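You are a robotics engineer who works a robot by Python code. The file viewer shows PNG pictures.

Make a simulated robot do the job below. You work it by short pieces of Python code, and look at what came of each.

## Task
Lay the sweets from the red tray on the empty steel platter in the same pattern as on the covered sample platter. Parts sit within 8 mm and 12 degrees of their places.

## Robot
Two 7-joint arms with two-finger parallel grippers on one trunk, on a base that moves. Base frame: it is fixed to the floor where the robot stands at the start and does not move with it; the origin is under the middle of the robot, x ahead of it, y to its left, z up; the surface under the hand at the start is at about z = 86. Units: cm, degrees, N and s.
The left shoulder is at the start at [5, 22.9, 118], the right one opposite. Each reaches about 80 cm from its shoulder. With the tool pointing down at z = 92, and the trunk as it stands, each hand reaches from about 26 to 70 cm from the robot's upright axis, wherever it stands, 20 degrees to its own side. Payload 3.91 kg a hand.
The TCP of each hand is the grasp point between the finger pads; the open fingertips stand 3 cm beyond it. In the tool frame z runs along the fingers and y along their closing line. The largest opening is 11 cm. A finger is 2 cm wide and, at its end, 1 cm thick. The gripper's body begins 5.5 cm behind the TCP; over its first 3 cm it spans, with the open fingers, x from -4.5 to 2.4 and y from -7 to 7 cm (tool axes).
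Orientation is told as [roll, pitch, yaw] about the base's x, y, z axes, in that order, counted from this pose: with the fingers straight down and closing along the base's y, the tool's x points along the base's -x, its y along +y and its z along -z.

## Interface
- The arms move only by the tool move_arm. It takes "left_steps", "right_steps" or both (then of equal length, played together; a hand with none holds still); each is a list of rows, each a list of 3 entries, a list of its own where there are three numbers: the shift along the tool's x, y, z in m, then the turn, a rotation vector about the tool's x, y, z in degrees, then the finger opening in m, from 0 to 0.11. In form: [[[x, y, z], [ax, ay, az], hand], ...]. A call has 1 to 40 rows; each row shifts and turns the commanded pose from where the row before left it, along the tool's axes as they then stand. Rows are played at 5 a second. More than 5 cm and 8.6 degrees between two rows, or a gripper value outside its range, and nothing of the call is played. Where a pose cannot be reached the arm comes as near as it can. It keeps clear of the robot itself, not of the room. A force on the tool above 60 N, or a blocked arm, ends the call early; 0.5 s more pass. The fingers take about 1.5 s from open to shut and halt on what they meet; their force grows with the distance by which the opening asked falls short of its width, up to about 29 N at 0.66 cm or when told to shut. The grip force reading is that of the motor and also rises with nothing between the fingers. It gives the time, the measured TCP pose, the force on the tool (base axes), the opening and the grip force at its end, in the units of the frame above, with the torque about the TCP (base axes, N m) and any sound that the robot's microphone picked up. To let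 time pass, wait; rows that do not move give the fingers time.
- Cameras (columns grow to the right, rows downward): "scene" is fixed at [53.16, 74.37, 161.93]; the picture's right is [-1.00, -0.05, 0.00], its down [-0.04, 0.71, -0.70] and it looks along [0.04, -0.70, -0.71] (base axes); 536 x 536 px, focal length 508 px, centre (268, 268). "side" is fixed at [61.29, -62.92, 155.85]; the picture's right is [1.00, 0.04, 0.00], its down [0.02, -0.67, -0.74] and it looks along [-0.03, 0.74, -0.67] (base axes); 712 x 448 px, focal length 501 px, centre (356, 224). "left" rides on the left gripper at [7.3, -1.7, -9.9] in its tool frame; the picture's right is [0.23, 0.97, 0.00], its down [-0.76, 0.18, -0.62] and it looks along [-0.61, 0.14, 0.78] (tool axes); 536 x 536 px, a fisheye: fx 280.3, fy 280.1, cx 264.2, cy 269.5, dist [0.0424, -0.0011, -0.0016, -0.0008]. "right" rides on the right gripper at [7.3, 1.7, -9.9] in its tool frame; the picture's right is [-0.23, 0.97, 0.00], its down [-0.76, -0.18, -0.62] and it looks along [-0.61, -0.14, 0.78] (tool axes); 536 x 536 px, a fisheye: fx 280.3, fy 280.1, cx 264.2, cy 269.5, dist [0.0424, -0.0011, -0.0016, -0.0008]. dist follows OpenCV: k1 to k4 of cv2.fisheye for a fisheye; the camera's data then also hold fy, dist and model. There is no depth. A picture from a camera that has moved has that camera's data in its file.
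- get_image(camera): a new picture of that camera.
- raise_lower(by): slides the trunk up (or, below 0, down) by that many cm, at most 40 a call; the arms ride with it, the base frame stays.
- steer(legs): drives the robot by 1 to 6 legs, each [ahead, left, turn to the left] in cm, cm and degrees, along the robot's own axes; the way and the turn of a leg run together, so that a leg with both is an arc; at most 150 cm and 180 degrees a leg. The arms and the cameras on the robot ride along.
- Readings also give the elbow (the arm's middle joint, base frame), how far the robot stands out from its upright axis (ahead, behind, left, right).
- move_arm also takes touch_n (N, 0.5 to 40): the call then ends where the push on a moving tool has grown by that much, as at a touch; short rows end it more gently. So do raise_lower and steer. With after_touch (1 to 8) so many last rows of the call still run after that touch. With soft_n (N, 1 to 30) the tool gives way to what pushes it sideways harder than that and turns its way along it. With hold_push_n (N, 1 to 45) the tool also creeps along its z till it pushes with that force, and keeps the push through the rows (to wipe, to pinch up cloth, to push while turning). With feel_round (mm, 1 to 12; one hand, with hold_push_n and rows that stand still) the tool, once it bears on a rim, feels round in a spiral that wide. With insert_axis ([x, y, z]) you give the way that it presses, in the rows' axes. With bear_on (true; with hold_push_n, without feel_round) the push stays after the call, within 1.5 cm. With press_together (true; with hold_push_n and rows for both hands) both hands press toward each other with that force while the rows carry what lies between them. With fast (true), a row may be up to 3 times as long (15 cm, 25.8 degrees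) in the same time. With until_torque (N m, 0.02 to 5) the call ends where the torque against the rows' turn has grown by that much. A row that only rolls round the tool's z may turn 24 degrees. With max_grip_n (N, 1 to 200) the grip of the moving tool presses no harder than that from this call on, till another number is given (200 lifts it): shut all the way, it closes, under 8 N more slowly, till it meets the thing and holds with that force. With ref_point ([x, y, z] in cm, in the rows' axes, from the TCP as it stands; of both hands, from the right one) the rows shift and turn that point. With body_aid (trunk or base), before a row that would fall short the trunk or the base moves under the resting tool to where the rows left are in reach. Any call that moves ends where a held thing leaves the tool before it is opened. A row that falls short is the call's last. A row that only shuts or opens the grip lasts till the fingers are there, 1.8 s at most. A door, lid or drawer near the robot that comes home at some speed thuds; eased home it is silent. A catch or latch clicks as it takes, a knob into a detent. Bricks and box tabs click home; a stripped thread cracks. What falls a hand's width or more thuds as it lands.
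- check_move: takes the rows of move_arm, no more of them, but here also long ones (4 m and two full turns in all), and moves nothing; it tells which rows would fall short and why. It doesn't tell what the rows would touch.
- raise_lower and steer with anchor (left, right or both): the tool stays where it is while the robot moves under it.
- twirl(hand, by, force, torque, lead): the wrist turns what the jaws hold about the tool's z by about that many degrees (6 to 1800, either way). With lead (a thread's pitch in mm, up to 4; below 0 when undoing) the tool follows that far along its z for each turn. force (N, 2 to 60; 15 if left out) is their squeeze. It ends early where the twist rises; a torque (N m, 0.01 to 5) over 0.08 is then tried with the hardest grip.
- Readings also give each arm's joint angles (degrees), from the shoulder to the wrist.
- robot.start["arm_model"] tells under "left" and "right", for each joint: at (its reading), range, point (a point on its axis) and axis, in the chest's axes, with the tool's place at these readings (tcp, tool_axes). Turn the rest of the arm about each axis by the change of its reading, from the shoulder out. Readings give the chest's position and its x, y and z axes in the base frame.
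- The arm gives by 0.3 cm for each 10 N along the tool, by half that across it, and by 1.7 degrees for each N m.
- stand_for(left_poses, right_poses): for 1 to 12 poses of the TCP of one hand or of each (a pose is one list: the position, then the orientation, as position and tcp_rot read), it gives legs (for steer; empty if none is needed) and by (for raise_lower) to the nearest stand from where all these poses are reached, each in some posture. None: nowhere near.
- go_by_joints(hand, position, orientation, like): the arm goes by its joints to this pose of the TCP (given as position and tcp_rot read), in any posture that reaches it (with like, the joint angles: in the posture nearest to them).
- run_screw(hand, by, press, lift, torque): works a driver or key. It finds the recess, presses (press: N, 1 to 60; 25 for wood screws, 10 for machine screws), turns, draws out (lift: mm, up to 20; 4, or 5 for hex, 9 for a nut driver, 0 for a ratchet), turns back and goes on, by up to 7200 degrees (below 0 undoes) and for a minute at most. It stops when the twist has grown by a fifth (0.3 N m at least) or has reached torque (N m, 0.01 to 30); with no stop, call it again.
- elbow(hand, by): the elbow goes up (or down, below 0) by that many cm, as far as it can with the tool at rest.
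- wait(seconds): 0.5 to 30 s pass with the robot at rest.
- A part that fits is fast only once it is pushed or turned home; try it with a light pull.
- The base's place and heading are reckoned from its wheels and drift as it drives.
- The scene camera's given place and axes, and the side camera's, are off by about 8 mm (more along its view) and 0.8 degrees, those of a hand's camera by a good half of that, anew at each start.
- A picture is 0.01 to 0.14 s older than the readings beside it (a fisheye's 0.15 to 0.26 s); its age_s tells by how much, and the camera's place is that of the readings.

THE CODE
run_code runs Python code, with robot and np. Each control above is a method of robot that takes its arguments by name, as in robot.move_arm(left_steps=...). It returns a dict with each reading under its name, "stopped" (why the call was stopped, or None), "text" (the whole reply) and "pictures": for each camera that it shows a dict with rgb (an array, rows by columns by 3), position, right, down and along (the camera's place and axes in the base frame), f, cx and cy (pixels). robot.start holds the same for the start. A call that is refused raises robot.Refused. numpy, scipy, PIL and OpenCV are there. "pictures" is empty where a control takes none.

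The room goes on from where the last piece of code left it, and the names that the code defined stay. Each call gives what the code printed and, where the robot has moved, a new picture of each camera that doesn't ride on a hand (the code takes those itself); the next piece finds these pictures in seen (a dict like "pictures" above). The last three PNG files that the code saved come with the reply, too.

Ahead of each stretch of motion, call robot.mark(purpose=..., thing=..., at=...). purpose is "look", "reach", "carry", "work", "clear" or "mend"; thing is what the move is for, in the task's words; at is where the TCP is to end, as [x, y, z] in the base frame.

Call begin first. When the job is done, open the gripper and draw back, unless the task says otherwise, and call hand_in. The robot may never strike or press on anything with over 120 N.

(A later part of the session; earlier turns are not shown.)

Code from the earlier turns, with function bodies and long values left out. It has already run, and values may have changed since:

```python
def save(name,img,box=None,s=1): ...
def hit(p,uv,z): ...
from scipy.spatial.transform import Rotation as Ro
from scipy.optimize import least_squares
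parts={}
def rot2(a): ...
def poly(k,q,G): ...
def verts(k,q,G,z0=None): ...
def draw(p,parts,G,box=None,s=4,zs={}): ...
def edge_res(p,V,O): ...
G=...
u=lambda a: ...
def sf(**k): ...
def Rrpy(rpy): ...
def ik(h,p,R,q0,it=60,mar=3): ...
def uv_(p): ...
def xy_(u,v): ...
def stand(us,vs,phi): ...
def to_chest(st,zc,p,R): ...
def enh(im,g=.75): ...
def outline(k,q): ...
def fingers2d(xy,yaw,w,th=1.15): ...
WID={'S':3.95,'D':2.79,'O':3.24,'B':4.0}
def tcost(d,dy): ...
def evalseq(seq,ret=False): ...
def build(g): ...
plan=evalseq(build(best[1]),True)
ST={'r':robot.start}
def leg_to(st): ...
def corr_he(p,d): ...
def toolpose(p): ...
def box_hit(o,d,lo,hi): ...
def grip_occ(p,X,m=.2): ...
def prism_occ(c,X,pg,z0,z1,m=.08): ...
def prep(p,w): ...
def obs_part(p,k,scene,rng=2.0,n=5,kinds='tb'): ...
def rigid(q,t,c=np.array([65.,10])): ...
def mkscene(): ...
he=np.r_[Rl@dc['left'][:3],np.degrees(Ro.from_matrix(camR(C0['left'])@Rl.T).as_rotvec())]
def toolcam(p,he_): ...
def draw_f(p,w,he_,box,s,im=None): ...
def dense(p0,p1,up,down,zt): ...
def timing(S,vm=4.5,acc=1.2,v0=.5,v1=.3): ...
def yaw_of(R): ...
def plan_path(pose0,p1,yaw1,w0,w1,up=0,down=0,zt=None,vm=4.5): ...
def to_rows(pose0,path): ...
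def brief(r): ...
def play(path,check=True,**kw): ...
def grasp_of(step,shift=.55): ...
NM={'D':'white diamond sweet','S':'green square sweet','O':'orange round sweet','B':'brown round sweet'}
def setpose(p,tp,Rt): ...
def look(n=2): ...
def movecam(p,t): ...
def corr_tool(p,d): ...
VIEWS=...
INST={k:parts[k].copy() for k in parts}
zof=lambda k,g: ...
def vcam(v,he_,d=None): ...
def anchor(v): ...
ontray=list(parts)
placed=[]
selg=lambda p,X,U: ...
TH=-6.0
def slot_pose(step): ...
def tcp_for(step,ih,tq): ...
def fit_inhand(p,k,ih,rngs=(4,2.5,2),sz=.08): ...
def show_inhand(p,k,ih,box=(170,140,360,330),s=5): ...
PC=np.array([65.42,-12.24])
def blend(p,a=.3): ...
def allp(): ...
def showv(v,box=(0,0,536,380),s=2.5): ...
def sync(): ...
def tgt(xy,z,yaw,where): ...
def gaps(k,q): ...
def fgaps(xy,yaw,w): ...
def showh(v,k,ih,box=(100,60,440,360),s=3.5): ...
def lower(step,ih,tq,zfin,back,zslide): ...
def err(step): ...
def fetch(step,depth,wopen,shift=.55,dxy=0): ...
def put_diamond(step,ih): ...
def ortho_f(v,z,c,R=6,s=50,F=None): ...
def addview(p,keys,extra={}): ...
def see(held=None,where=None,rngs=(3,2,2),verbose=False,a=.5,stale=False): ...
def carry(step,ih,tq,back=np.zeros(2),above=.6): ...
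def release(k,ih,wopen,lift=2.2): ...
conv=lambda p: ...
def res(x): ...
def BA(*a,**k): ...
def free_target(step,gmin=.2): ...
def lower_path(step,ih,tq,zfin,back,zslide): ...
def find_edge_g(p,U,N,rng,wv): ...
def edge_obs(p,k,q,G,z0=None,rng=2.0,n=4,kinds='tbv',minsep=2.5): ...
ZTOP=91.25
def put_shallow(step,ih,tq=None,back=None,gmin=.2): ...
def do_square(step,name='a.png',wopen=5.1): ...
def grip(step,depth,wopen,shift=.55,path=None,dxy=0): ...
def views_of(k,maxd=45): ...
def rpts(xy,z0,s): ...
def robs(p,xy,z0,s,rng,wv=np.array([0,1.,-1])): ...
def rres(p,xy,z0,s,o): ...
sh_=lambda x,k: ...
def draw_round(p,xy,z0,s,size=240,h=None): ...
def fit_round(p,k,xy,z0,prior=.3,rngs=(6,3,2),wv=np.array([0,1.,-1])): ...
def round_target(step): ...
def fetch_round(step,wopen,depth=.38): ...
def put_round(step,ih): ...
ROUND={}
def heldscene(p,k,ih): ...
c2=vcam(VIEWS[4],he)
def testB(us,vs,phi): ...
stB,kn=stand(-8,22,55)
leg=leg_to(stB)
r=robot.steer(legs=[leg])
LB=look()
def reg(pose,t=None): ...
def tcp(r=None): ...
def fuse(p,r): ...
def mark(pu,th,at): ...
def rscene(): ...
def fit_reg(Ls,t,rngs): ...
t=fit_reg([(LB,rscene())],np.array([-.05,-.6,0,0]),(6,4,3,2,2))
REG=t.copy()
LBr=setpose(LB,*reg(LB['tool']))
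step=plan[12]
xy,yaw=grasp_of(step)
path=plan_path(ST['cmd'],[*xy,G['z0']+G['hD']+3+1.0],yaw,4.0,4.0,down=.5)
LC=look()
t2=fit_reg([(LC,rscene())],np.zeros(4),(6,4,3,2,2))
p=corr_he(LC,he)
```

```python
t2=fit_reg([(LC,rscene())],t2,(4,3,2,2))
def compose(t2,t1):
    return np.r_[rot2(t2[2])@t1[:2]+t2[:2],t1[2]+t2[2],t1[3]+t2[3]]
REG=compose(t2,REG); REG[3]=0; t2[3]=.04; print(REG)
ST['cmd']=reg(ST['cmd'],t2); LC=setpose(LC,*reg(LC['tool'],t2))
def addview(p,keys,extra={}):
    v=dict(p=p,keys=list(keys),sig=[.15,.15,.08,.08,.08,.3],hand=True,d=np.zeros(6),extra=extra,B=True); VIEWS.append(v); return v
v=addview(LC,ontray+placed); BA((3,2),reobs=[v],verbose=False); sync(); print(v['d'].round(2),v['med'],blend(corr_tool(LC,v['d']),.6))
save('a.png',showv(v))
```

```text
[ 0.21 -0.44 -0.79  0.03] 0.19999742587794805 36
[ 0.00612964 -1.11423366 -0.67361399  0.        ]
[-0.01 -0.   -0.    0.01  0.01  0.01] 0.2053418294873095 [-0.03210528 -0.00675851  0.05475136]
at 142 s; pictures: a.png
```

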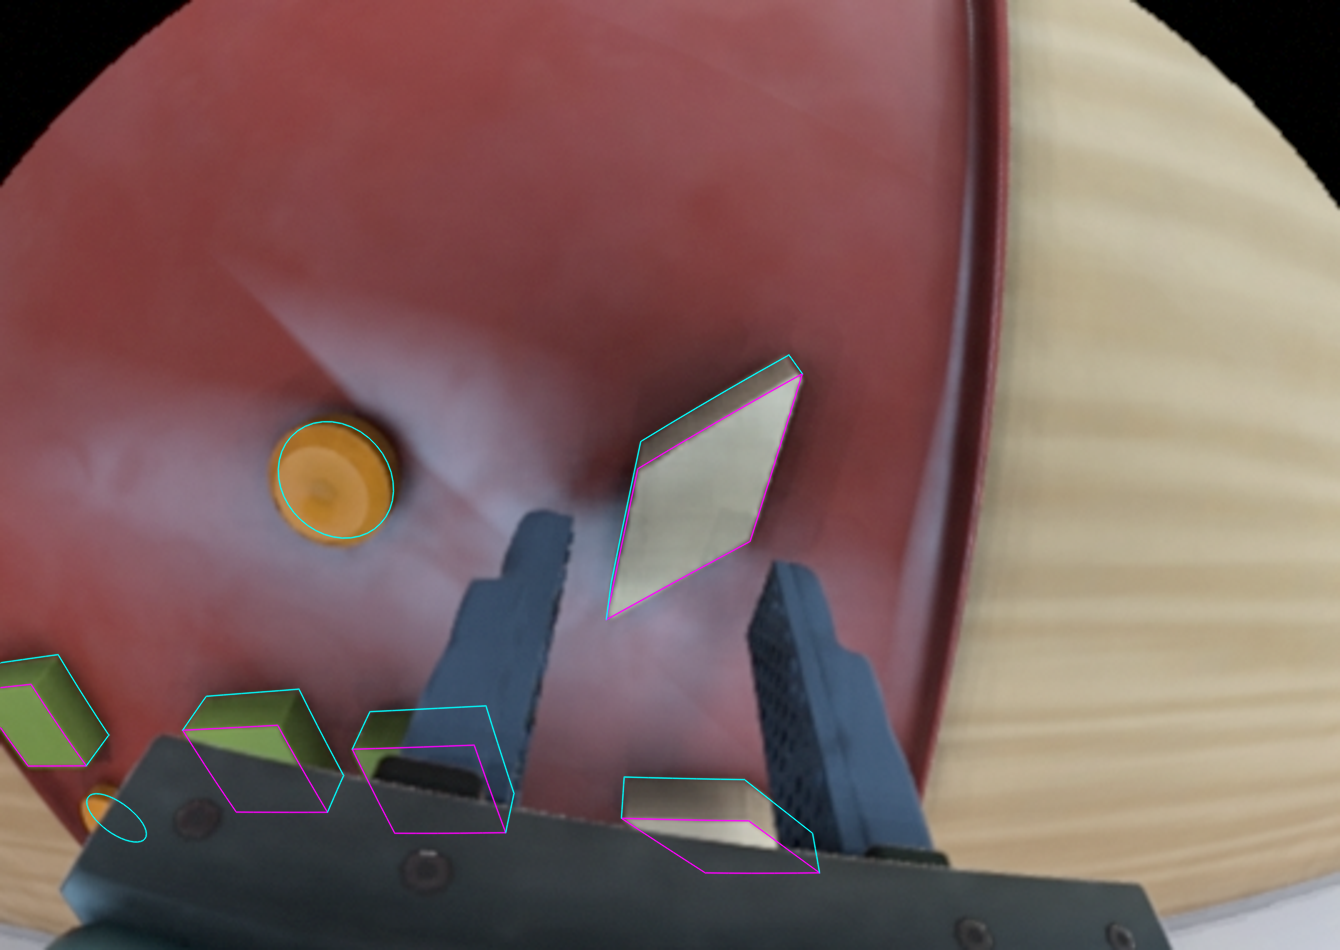

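```python
ih,v=grip(step,.5,4.0); assert 2.4<ST['r']['left_grip_width']<2.9
k=step[0]; tq=slot_pose(step); back=.3*u(tq[2]+90*step[2]); xy,yaw=tcp_for(step,ih,tq); zh=G['zp']+G['hD']+.7-ih[3]
mark('carry',NM['D'],[*xy,G['zp']-ih[3]])
path=plan_path(ST['cmd'],np.r_[xy+back,zh],yaw,0,0,up=1.8,down=.5,zt=zh+3.6); play(path+path[-1:]*2)
LD=look(); scnD={**rscene(),**heldscene(LD,k,ih)}
scnC={**{o:s_ for o,s_ in rscene().items()},'D7':(INST['D7'],G['z0'])}
t3=fit_reg([(LD,scnD)],np.zeros(4),(6,4,3,2)); t3=fit_reg([(LD,scnD),(LC,scnC)],t3*0,(6,4,3,2))
p=corr_he(setpose(LD,*reg(LD['tool'],t3)),he); p['rgb']=enh(p['rgb']); save('a.png',draw(p,allp(),G,(0,0,536,380),2.5,{k:zof(k,G) for k in allp()}))
```

```text
t 142.8 pos [78.82, 33.76, 90.1] rot [-0.1, 0.2, -23.8] F [-0.1, 0.4, -0.6] w 4.02 gf 0.1 q [71.6, 110.1, -96.7, 83.5, 99.8, -67.2, 6.9] stop None []
  before closing [ 0.08 -0.07  0.11]
t 144.2 pos [78.85, 33.78, 89.99] rot [0.1, -0.1, -23.7] F [-0.1, 0.2, 0.0] w 2.65 gf 8.5 q [71.5, 110.3, -96.7, 84.0, 99.4, -66.8, 7.4] stop None []
  see: nothing to fit [-0.04 -0.07  0.03]
  in hand [ -0.63   0.   -22.5   -3.62] [ -0.64   0.03 -21.89  -3.69] 0.19 34
t 148.1 pos [67.39, -15.0, 92.16] rot [0.1, 0.1, -50.8] F [0.0, 0.2, 1.0] w 2.66 gf 9.0 q [77.0, 44.4, -79.7, 68.2, 81.0, -87.6, 32.0] stop None []
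[-0.02 -0.05 -0.13 -0.04] 0.21767200084773586 180
[-0.02 -0.05 -0.14 -0.04] 0.24780752761602176 215
at 148 s; pictures: scene, side, a.png
```

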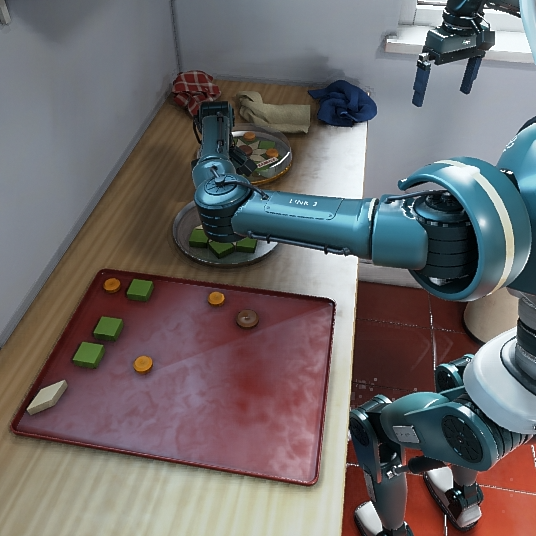

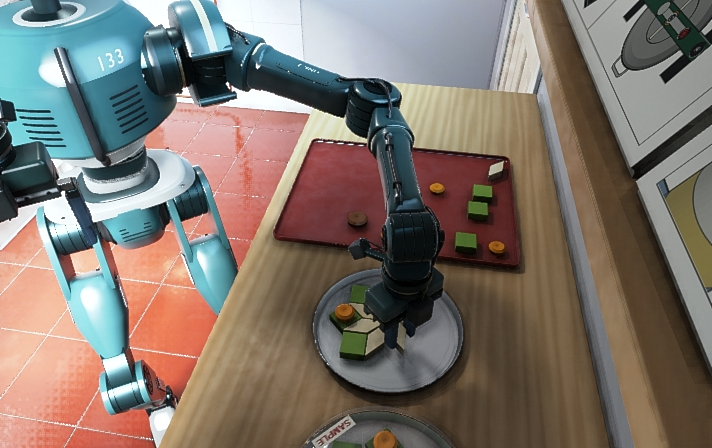

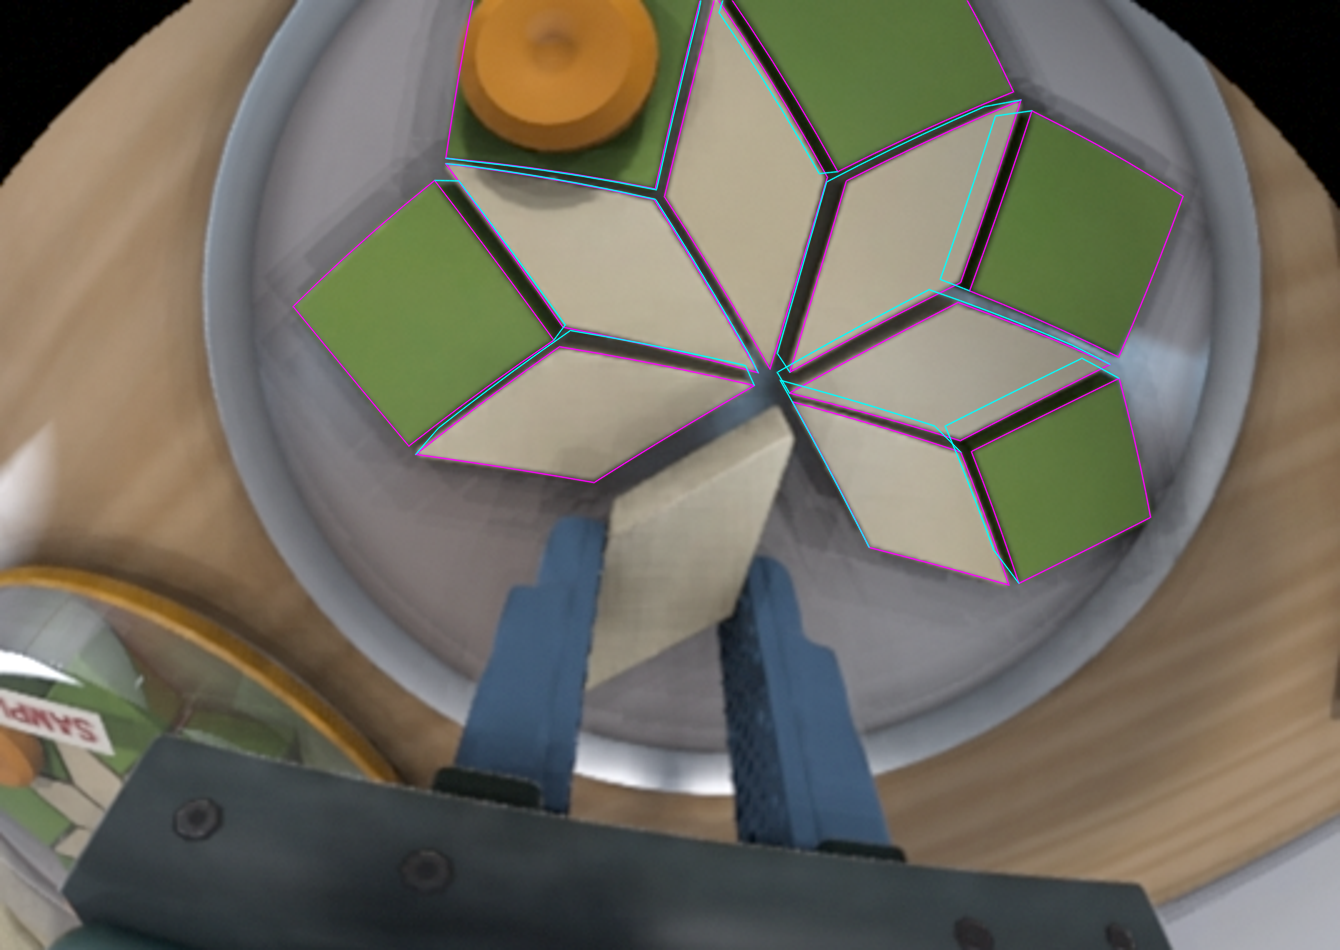

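```python
t3[3]=0; REG=compose(t3,REG); ST['cmd']=reg(ST['cmd'],t3); LD=setpose(LD,*reg(LD['tool'],t3))
def addview(p,keys,extra={}):
    v=dict(p=p,keys=list(keys),sig=[.1,.1,.08,.08,.08,.15],hand=True,d=np.zeros(6),extra=extra,B=True); VIEWS.append(v); return v
v=addview(LD,ontray+placed,heldscene(LD,k,ih)); BA((3,2),reobs=[v],verbose=False); sync(); print(v['d'].round(2),blend(corr_tool(LD,v['d']),.5).round(2))
ih=fit_inhand(LD,k,np.r_[ih[:3],-3.62],sz=.02)[0]; print(ih)
back=.3*u(tq[2]+45); xy,yaw=tcp_for(step,ih,tq); print(gaps(k,tq),gaps(k,tq+np.r_[back,0]),fgaps(xy,yaw,3.4),fgaps(xy+back,yaw,2.8))
_see=see
def release(k,ih,wopen,lift=2.2):
    p,R=ST['cmd']; y=yaw_of(R); mark('clear',NM[k[0]],p+[0,0,lift])
    play([(p,R,wopen)]+[(p+[0,0,s],R,wopen) for s in timing(lift,2)])
    INST[k+'p']=np.r_[p[:2]+rot2(y)@ih[:2],y+ih[2]]; placed.append(k+'p')
    return see(None,'pl',stale=True,a=.3)
assert min(fgaps(xy,yaw,3.4).values())>.15
lower(step,ih,tq,G['z0']-ih[3]-.02,back,1.2)
v=release(k,ih,3.4); err(step); save('a.png',showv(v,(60,20,500,350),2.5))
q=parts['D8']; F=fingers2d(q[:2],q[2]-22.5,3.7,1.05)+[poly('D8',q,G)]
save('b.png',np.hstack([ortho_f(VIEWS[0],87.7,q[:2],F=F),ortho_f(VIEWS[1],87.7,q[:2],F=F)]))
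q=parts['O1']; F=fingers2d(q[:2],-15,4.0,1.05)+[outline('O1',q)]
save('c.png',np.hstack([ortho_f(VIEWS[0],87.7,q[:2],F=F),ortho_f(VIEWS[1],87.7,q[:2],F=F)]))
```

```text
[ 0.   -0.   -0.04 -0.01 -0.01  0.02] [-0.11  0.3  -0.28]
[-6.78453378e-01  5.89662595e-03 -2.19197702e+01 -3.62455853e+00]
{'D5p': 0.55, 'D2p': 0.36, 'D3p': 0.36, 'D6p': 0.48, 'D1p': 0.6} {'D3p': 0.58} {'D2p': 0.5} {'D2p': 0.79}
t 150.1 pos [67.19, -15.59, 90.1] rot [0.1, 0.1, -50.8] F [1.0, 0.7, 0.2] w 2.66 gf 8.2 q [74.9, 43.0, -79.9, 66.5, 80.1, -85.3, 31.7] stop stopped in row 7 (left hand): the force on the tool changed by as much as was asked; the commanded pose now lies on the row's line, as far along as the tool got []
  stopped [-0.16 -0.17  0.01]
t 151.5 pos [67.19, -15.48, 92.2] rot [0.1, 0.1, -50.8] F [-0.3, -0.5, 0.7] w 3.33 gf 0.1 q [76.7, 43.4, -79.0, 67.4, 80.5, -87.9, 32.1] stop None []
  see: actual-cmd [-0.07 -0.06 -0.1 ] d [ 0.04  0.05 -0.26 -0.04 -0.01  0.  ] res 0.2 198 z0 86.50 zp 86.42
  placed D7 error [-0.12 -0.07] -0.0 gaps {'D4p': 0.59, 'D5p': 0.57, 'D2p': 0.25, 'D3p': 0.49}
at 152 s; pictures: scene, side, a.png, b.png, c.png
```

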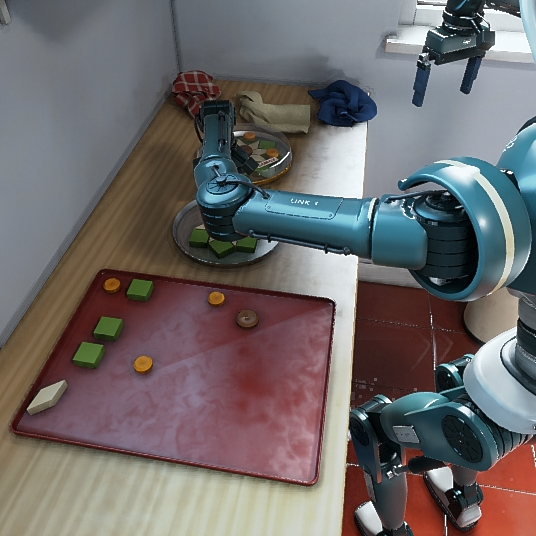

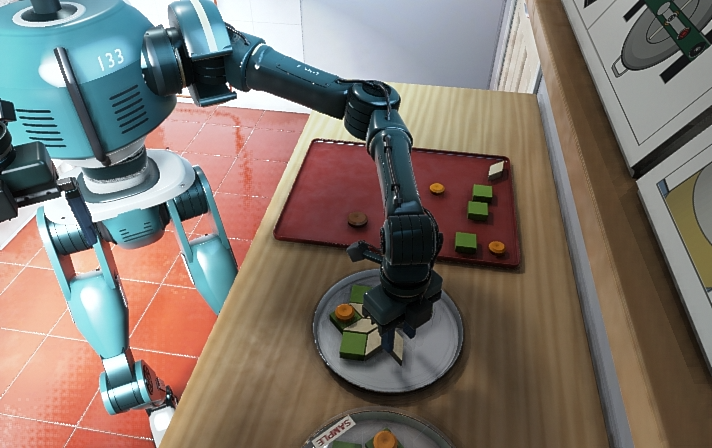

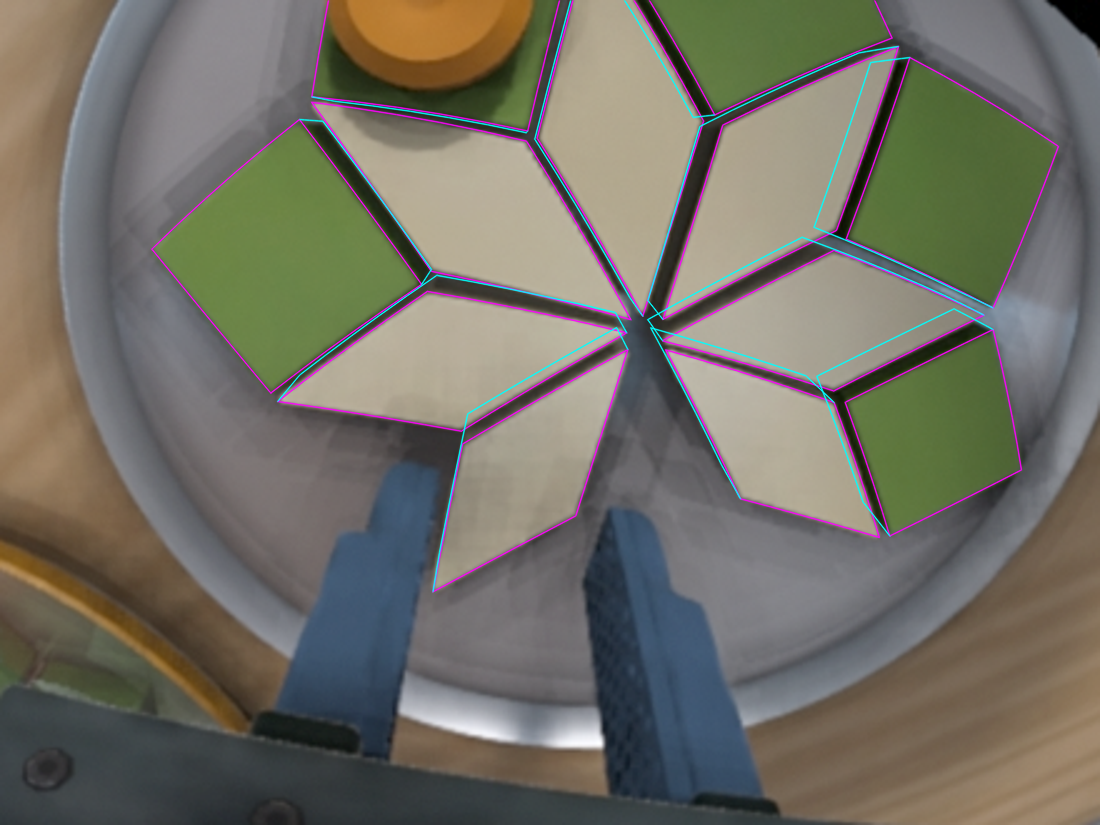

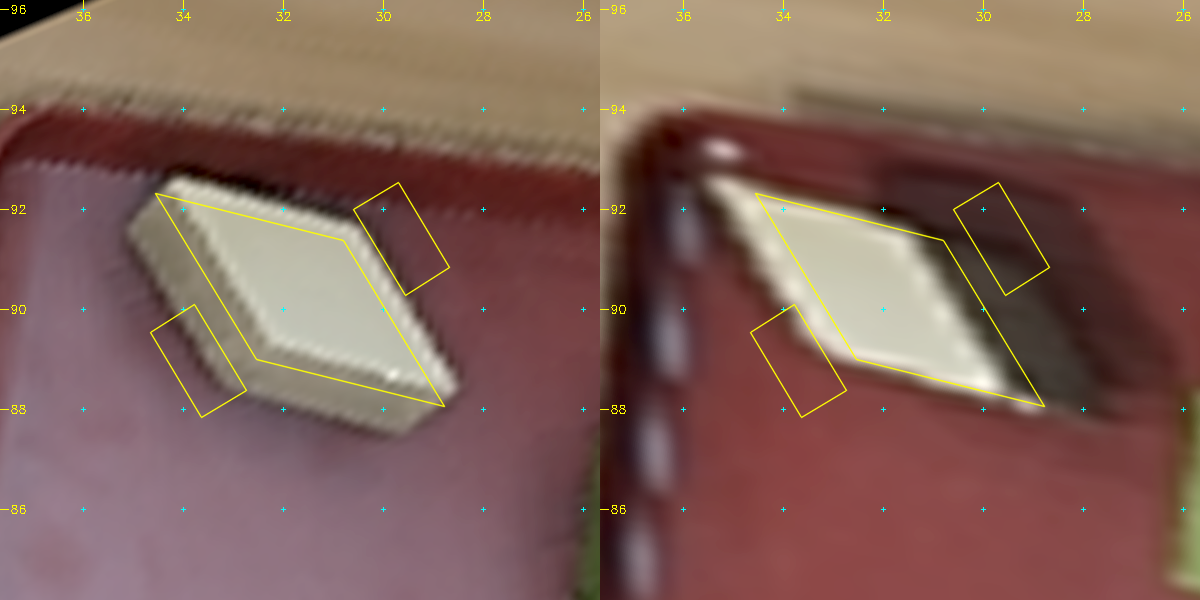

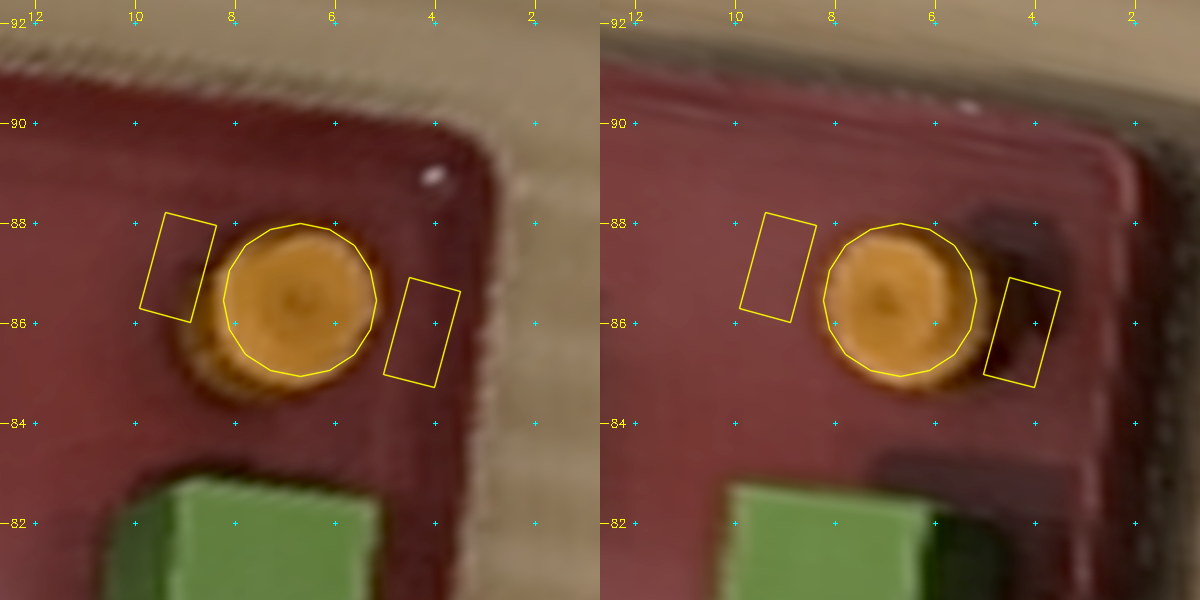

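```python
def hover(step,wopen,shift=0,h=.8):
    k=step[0]; xy,yaw=grasp_of(step,shift); mark('reach',NM[k[0]],[*xy,G['z0']+(4.2 if k[0] in 'SD' else 3.4)])
    path=plan_path(ST['cmd'],[*xy,G['z0']+1.73+3+h],yaw,ST['w'],wopen,up=.1,down=.5,zt=max(96,ST['cmd'][0][2]+1.8)); play(path+path[-1:]*2)
    return see(None,'tray',a=.4)
step=plan[13]; print(step)
v=hover(step,3.8); print(parts['D8']); save('a.png',showv(v))
q=parts['D8']; F=fingers2d(q[:2],q[2]-22.5,3.8,1.05)+[poly('D8',q,G)]; save('b.png',ortho_f(v,87.5,q[:2],F=F))
```

```text
('D8', 7, -1, np.float64(30.40914084279739), np.float64(-51.00000000000001))
t 155.4 pos [90.1, 33.25, 92.25] rot [0.0, 0.0, 31.9] F [-0.5, -0.2, -0.1] w 3.75 gf 0.0 q [60.6, 87.9, -76.9, 40.9, 101.9, -78.6, 43.3] stop None []
  see: actual-cmd [0.13 0.13 0.22] d [-0.05  0.02 -0.08  0.01  0.    0.07] res 0.22 33 z0 86.50 zp 86.42
[90.18275634 31.64556592 53.21183389]
at 155 s; pictures: scene, side, a.png, b.png
```

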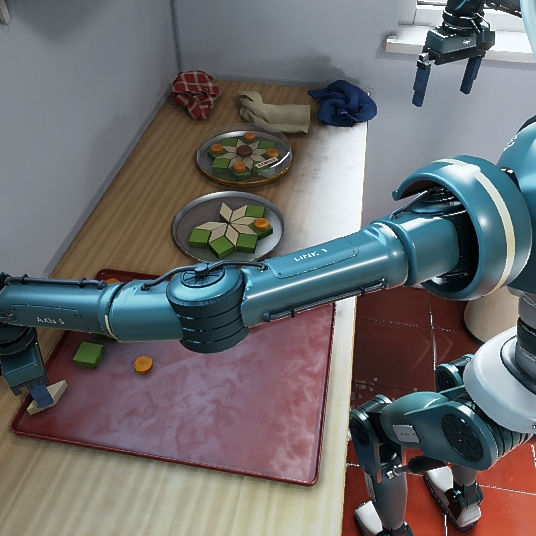

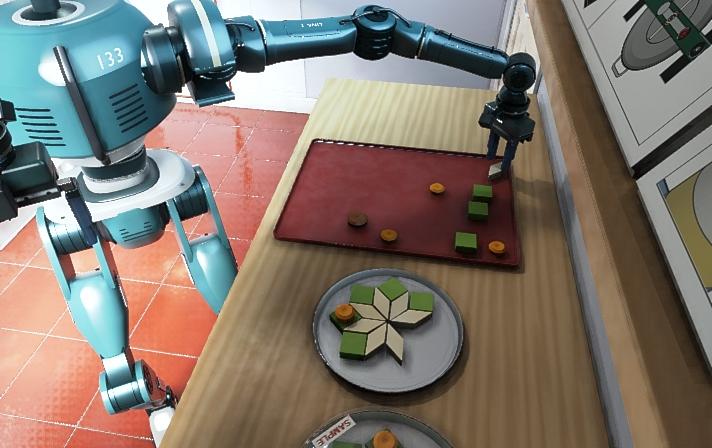

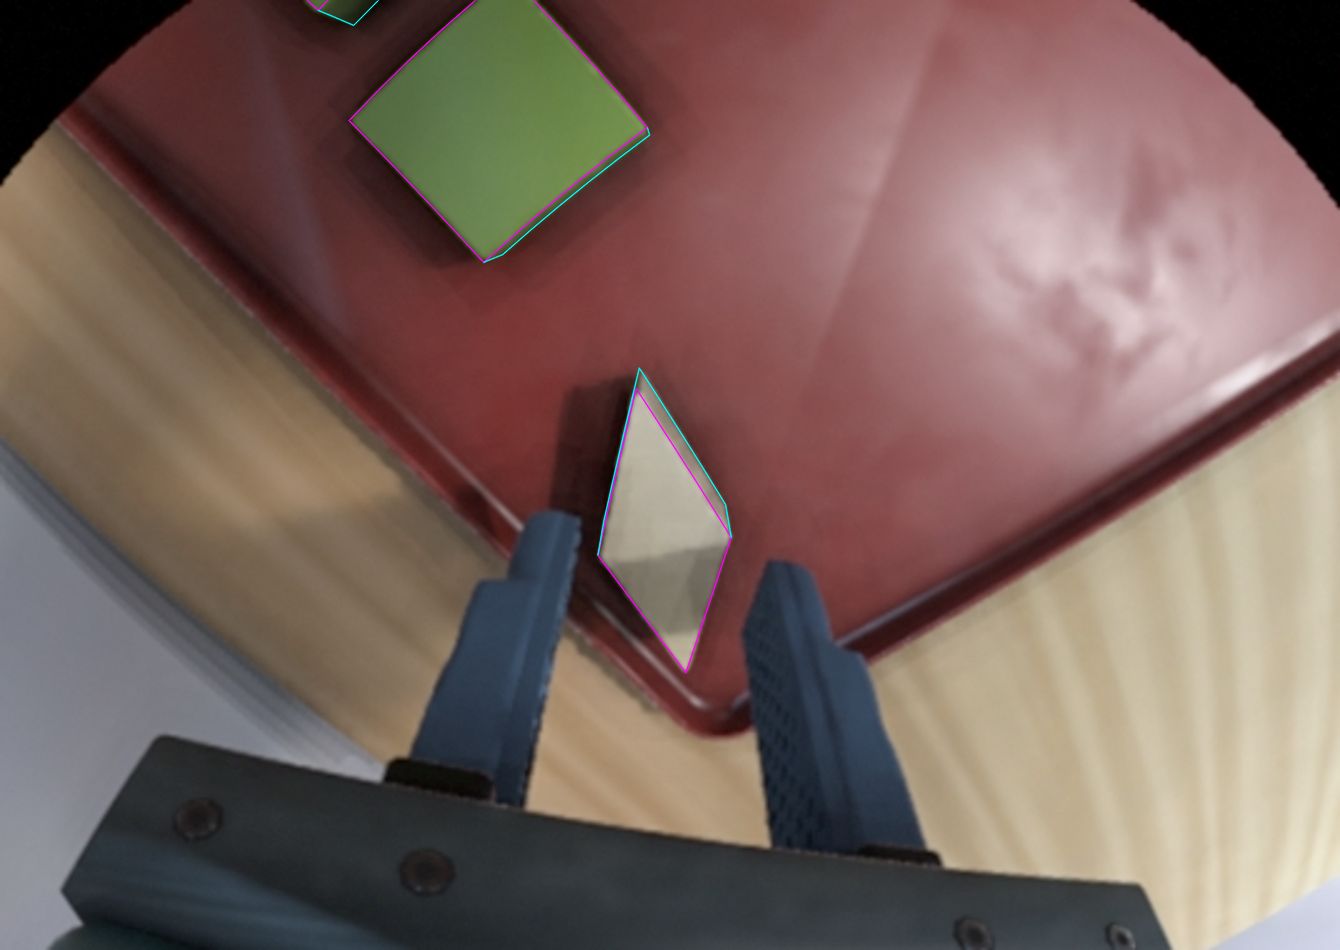

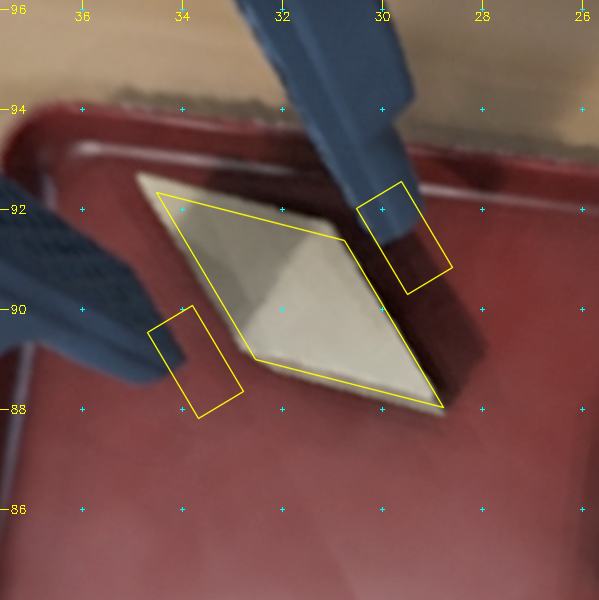

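```python
ih,v=grip(step,ZTOP-.58-3-G['z0'],3.8,shift=0); assert 2.4<ST['r']['left_grip_width']<2.9
tq=free_target(step,.28); back=.5*u(tq[2])
ih,v=carry(step,ih,tq,back,above=.7); print(gaps('D8',tq),tcp_for(step,ih,tq)); save('a.png',showh(v,'D8',ih))
```

```text
t 156.2 pos [89.87, 33.06, 90.59] rot [0.0, -0.1, 31.4] F [-0.3, -0.6, 0.2] w 3.75 gf 0.0 q [58.3, 87.2, -78.2, 40.6, 104.4, -76.0, 42.6] stop None []
  before closing [ 0.02 -0.13  0.01]
t 157.7 pos [89.81, 33.15, 90.8] rot [0.0, -0.1, 31.4] F [-0.8, 0.4, 0.0] w 2.64 gf 8.6 q [58.1, 87.7, -78.2, 41.4, 104.5, -75.9, 42.9] stop None []
  see: actual-cmd [-0.08  0.08  0.08] d [-0.03  0.02 -0.13  0.02 -0.    0.  ] res 0.14 18 z0 86.51 zp 86.42
  in hand [ 0.    0.   22.5  -4.24] [ 0.05 -0.   21.42 -4.27] 0.13 30
  target shift [0. 0.]
t 161.6 pos [69.66, -13.33, 93.14] rot [-0.1, 0.2, -48.9] F [-0.8, 0.1, -0.3] w 2.64 gf 9.0 q [75.9, 47.1, -76.2, 67.8, 80.0, -89.6, 30.4] stop None []
  see: actual-cmd [-0.09 -0.07  0.09] d [-0.02  0.11  0.03  0.03 -0.02  0.05] res 0.18 195 z0 86.51 zp 86.41
  in hand [ 1.000e-02 -2.000e-02  2.141e+01 -4.270e+00] 0.15 26
{'D5p': 0.38, 'D3p': 0.57, 'D6p': 0.37, 'D1p': 0.33, 'D7p': 0.46} (array([ 68.94460173, -14.13150913]), np.float64(-49.90564918790904))
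Traceback (most recent call last):
  File "code50", line 4, in <module>
    ih,v=carry(step,ih,tq,back,above=.7); print(gaps('D8',tq),tcp_for(step,ih,tq)); save('a.png',showh(v,'D8',ih))
                                                                                                 ~~~~~^^^^^^^^^^^
  File "code25", line 43, in showh
    p=vcam(v,he); p['rgb']=enh(p['rgb']); p2=corr_tool(v['p'],v['d']); (q,z),=heldscene(p2,k,ih).values()
                                                                       ^^^^^^
ValueError: too many values to unpack (expected 1)
at 162 s; pictures: scene, side
```

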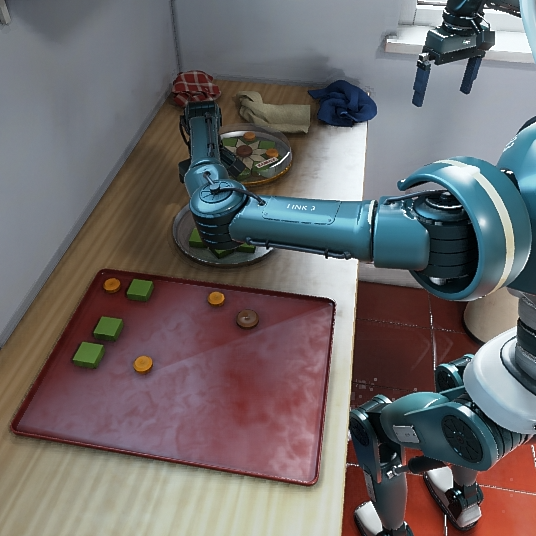

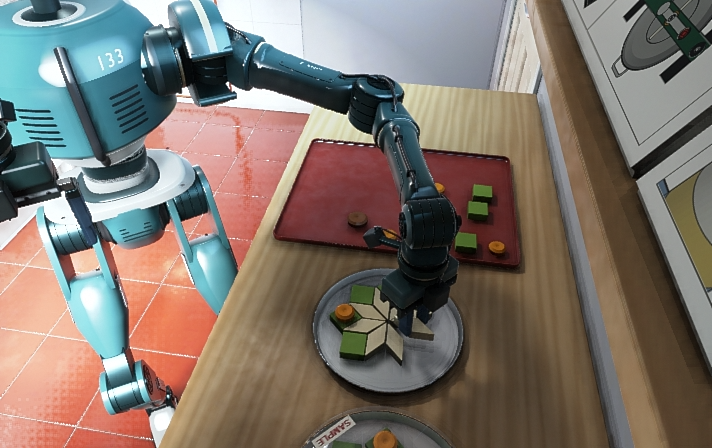

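```python
def showh(v,k,ih,box=(100,60,440,360),s=3.5):
    p=vcam(v,he); p['rgb']=enh(p['rgb']); p2=corr_tool(v['p'],v['d']); q,z=heldscene(p2,k,ih)[k+'h']
    return draw(p,{**{o:INST[o] for o in v['keys']},k+'h':q},G,box,s,{**{o:zof(o,G) for o in v['keys']},k+'h':z})
save('a.png',showh(v,'D8',ih,s=3))
def finish_shallow(step,ih,tq,back):
    k=step[0]; path=lower_path(step,ih,tq,ZTOP+.12,back,.7); r=play(path,touch_n=2.0)
    if r['stopped']:
        dz=tcp(r)[0][2]-ZTOP; print('  stopped at',dz)
        if dz>.25: raise RuntimeError('stopped early')
        ST['cmd']=(np.r_[path[-1][0][:2],tcp(r)[0][2]],path[-1][1]); play([(ST['cmd'][0]+[0,0,.08],ST['cmd'][1],0)])
    print('  at release, off by',(tcp()[0]-path[-1][0]).round(2))
    v=release(k,ih,WID[k[0]]+.55,lift=1.6); BA((4,2.5,2),reobs=[v],verbose=False); err(step); return v
v=finish_shallow(step,ih,tq,back); save('b.png',showv(v,(60,20,500,350),2.5))
```

```text
t 163.1 pos [69.2, -12.91, 91.26] rot [0.1, 0.3, -49.4] F [-0.1, -0.3, 0.5] w 2.64 gf 8.2 q [74.6, 47.4, -78.1, 68.5, 80.3, -86.7, 30.6] stop None []
  at release, off by [-0.09 -0.   -0.11]
t 164.4 pos [69.38, -13.05, 92.73] rot [0.1, 0.3, -49.4] F [0.3, 0.6, 0.1] w 3.36 gf 0.1 q [75.9, 47.8, -77.5, 69.0, 80.6, -88.6, 30.6] stop None []
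  see: actual-cmd [-0.01 -0.03 -0.14] d [-0.04  0.07 -0.11  0.   -0.    0.02] res 0.18 211 z0 86.51 zp 86.42
  placed D8 error [ 0.07 -0.08] -0.1 gaps {'D5p': 0.4, 'D6p': 0.47, 'D1p': 0.39, 'D7p': 0.47}
at 164 s; pictures: scene, side, a.png, b.png
```

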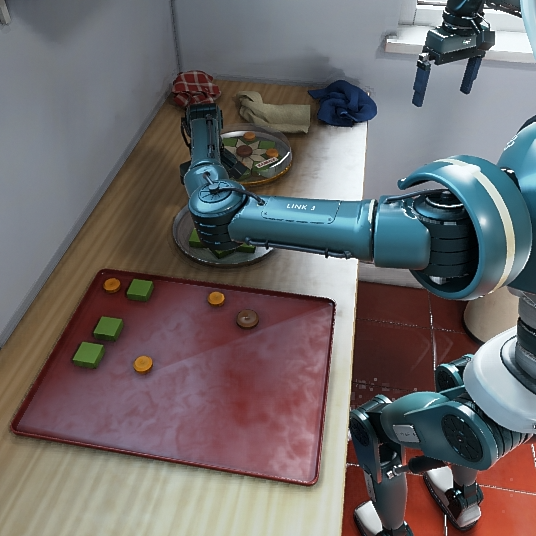

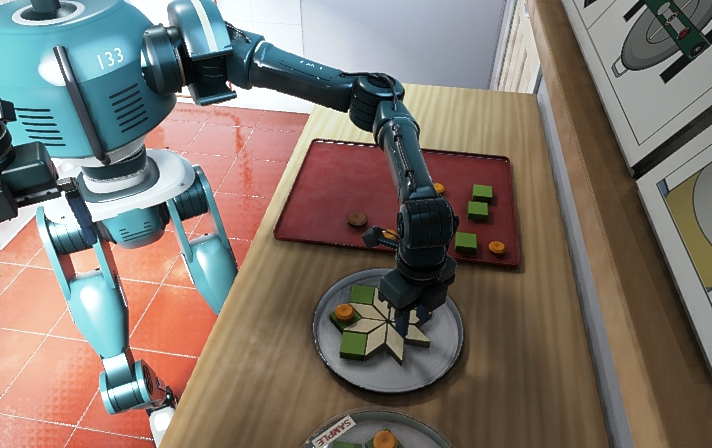

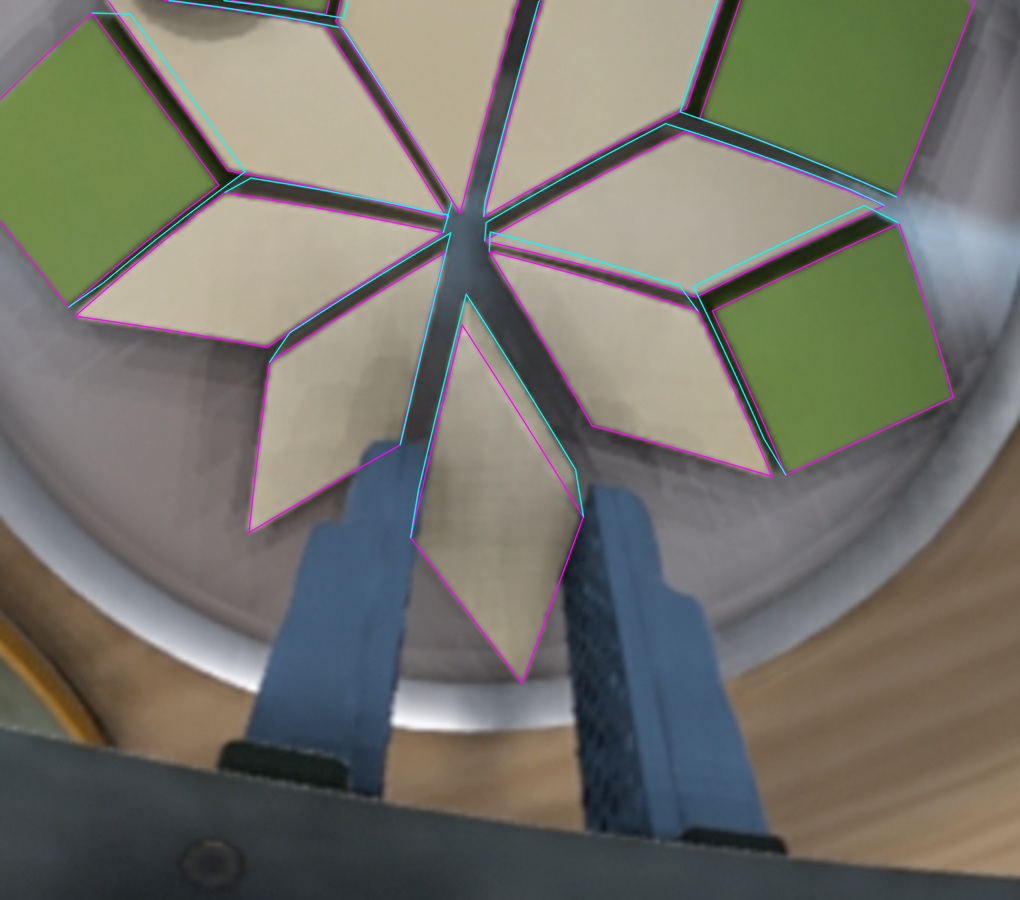

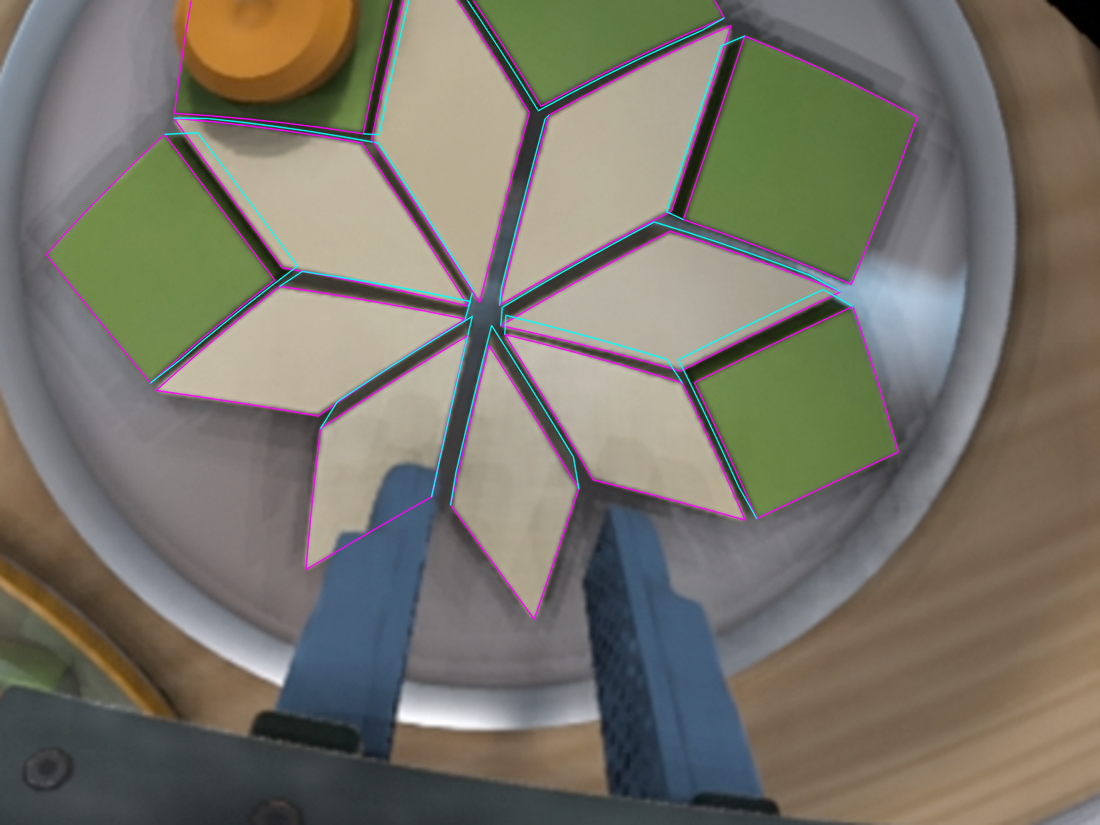

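```python
def do_square(step,name='a.png',wopen=5.1):
    ih,v=fetch(step,ZTOP-.55-3-G['z0'],wopen); assert 3.6<ST['r']['left_grip_width']<4.1
    tq=free_target(step,.2); back=.25*u(TH+45*step[1])
    ih,v=carry(step,ih,tq,back,above=.7); ST['hold']=(step,ih,tq,back,v); assert ST['r']['left_grip_width']>3.6
    ih[2]*=.3; v=finish_shallow(step,ih,tq,back); save(name,showv(v,(60,20,500,350),2.2)); return v
v=do_square(plan[14],'a.png')
v=do_square(plan[15],'b.png')
```

```text
t 167.6 pos [85.8, 24.76, 90.36] rot [0.2, -0.2, -96.9] F [0.2, 1.3, -0.3] w 5.15 gf 0.1 q [59.5, 90.8, -77.7, 64.0, 98.6, -73.6, -65.4] stop None []
  before closing [ 0.04  0.05 -0.21]
t 169.1 pos [85.8, 24.57, 90.68] rot [-0.2, 0.2, -97.4] F [-0.6, -0.2, 0.4] w 3.88 gf 8.5 q [59.7, 90.3, -77.2, 63.6, 98.1, -74.7, -65.6] stop None []
  see: actual-cmd [ 0.02 -0.28  0.16] d [-0.04 -0.11  0.08 -0.01  0.01  0.01] res 0.14 9 z0 86.50 zp 86.41
  in hand [ 0.    0.    0.   -4.36] [-0.12 -0.04  0.25 -4.08] 0.13 20
  target shift [-0.07 -0.05]
t 172.9 pos [65.26, -18.81, 92.93] rot [-0.4, 0.0, -50.6] F [0.1, -0.7, 0.7] w 3.88 gf 7.9 q [73.5, 36.7, -71.0, 62.9, 74.5, -91.6, 32.9] stop None []
  see: actual-cmd [ 0.14 -0.11  0.04] d [-0.04  0.06  0.   -0.01 -0.02  0.09] res 0.19 216 z0 86.50 zp 86.41
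  in hand [-0.14 -0.04  0.09 -4.09] 0.12 20
t 174.5 pos [65.06, -18.34, 91.27] rot [0.3, 0.1, -50.1] F [0.1, 0.8, -0.1] w 3.88 gf 8.2 q [71.8, 36.8, -71.3, 63.5, 73.5, -90.4, 33.8] stop None []
  at release, off by [-0.08  0.04 -0.1 ]
t 175.7 pos [65.1, -18.41, 92.83] rot [0.3, 0.0, -50.1] F [-0.7, -0.2, 0.3] w 4.48 gf 0.1 q [73.1, 37.1, -70.7, 64.4, 73.9, -92.2, 34.3] stop None []
  see: actual-cmd [-0.19 -0.02 -0.08] d [-0.06  0.03 -0.28  0.03 -0.03  0.07] res 0.19 247 z0 86.50 zp 86.41
  placed S3 error [-0.01 -0.1 ] 0.4 gaps {'D2p': 0.34, 'S7p': 0.48, 'D7p': 0.17}
t 178.7 pos [80.51, 9.23, 90.78] rot [0.0, 0.2, -96.3] F [0.0, -0.1, 0.6] w 5.02 gf 0.0 q [61.4, 78.0, -69.6, 74.8, 86.4, -81.2, -40.6] stop None []
  before closing [-0.01  0.05  0.03]
t 180.1 pos [80.52, 9.24, 90.78] rot [0.0, 0.2, -96.3] F [-0.2, 0.1, -0.2] w 3.88 gf 8.2 q [61.4, 78.0, -69.6, 74.8, 86.4, -81.2, -40.6] stop None []
  see: actual-cmd [ 0.04  0.14 -0.01] d [ 0.03  0.12 -0.02  0.    0.    0.  ] res 0.06 12 z0 86.51 zp 86.41
  in hand [ 0.03  0.    0.   -4.2 ] [ 0.09 -0.04 -0.14 -4.15] 0.15 20
  target shift [-0.   -0.02]
t 183.0 pos [70.46, -16.73, 92.87] rot [-0.1, -0.2, -95.4] F [0.1, -0.1, 0.4] w 3.88 gf 8.5 q [75.9, 38.6, -72.4, 55.0, 76.1, -90.6, -21.0] stop None []
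  see: actual-cmd [ 0.   -0.04  0.02] d [ 0.11  0.05  0.01 -0.01  0.01  0.11] res 0.18 186 z0 86.52 zp 86.42
  in hand [ 0.06 -0.04 -0.03 -4.16] 0.11 20
t 184.7 pos [70.35, -16.43, 91.42] rot [-0.1, -0.3, -95.4] F [0.0, -0.7, -1.5] w 3.88 gf 8.5 q [74.0, 39.0, -72.3, 55.7, 75.7, -88.9, -20.6] stop None []
  at release, off by [-0.04  0.13  0.05]
t 185.9 pos [70.36, -16.42, 92.95] rot [0.0, -0.3, -95.4] F [0.1, 0.3, 0.5] w 4.47 gf 0.0 q [75.3, 39.4, -71.8, 56.6, 75.9, -90.9, -20.4] stop None []
  see: actual-cmd [0.03 0.15 0.03] d [ 0.04  0.07 -0.28  0.04  0.05  0.02] res 0.2 212 z0 86.53 zp 86.43
  placed S1 error [-0.01 -0.05] -0.0 gaps {'D7p': 0.37, 'D8p': 0.22, 'S3p': 0.46}
at 186 s; pictures: scene, side, a.png, b.png
```

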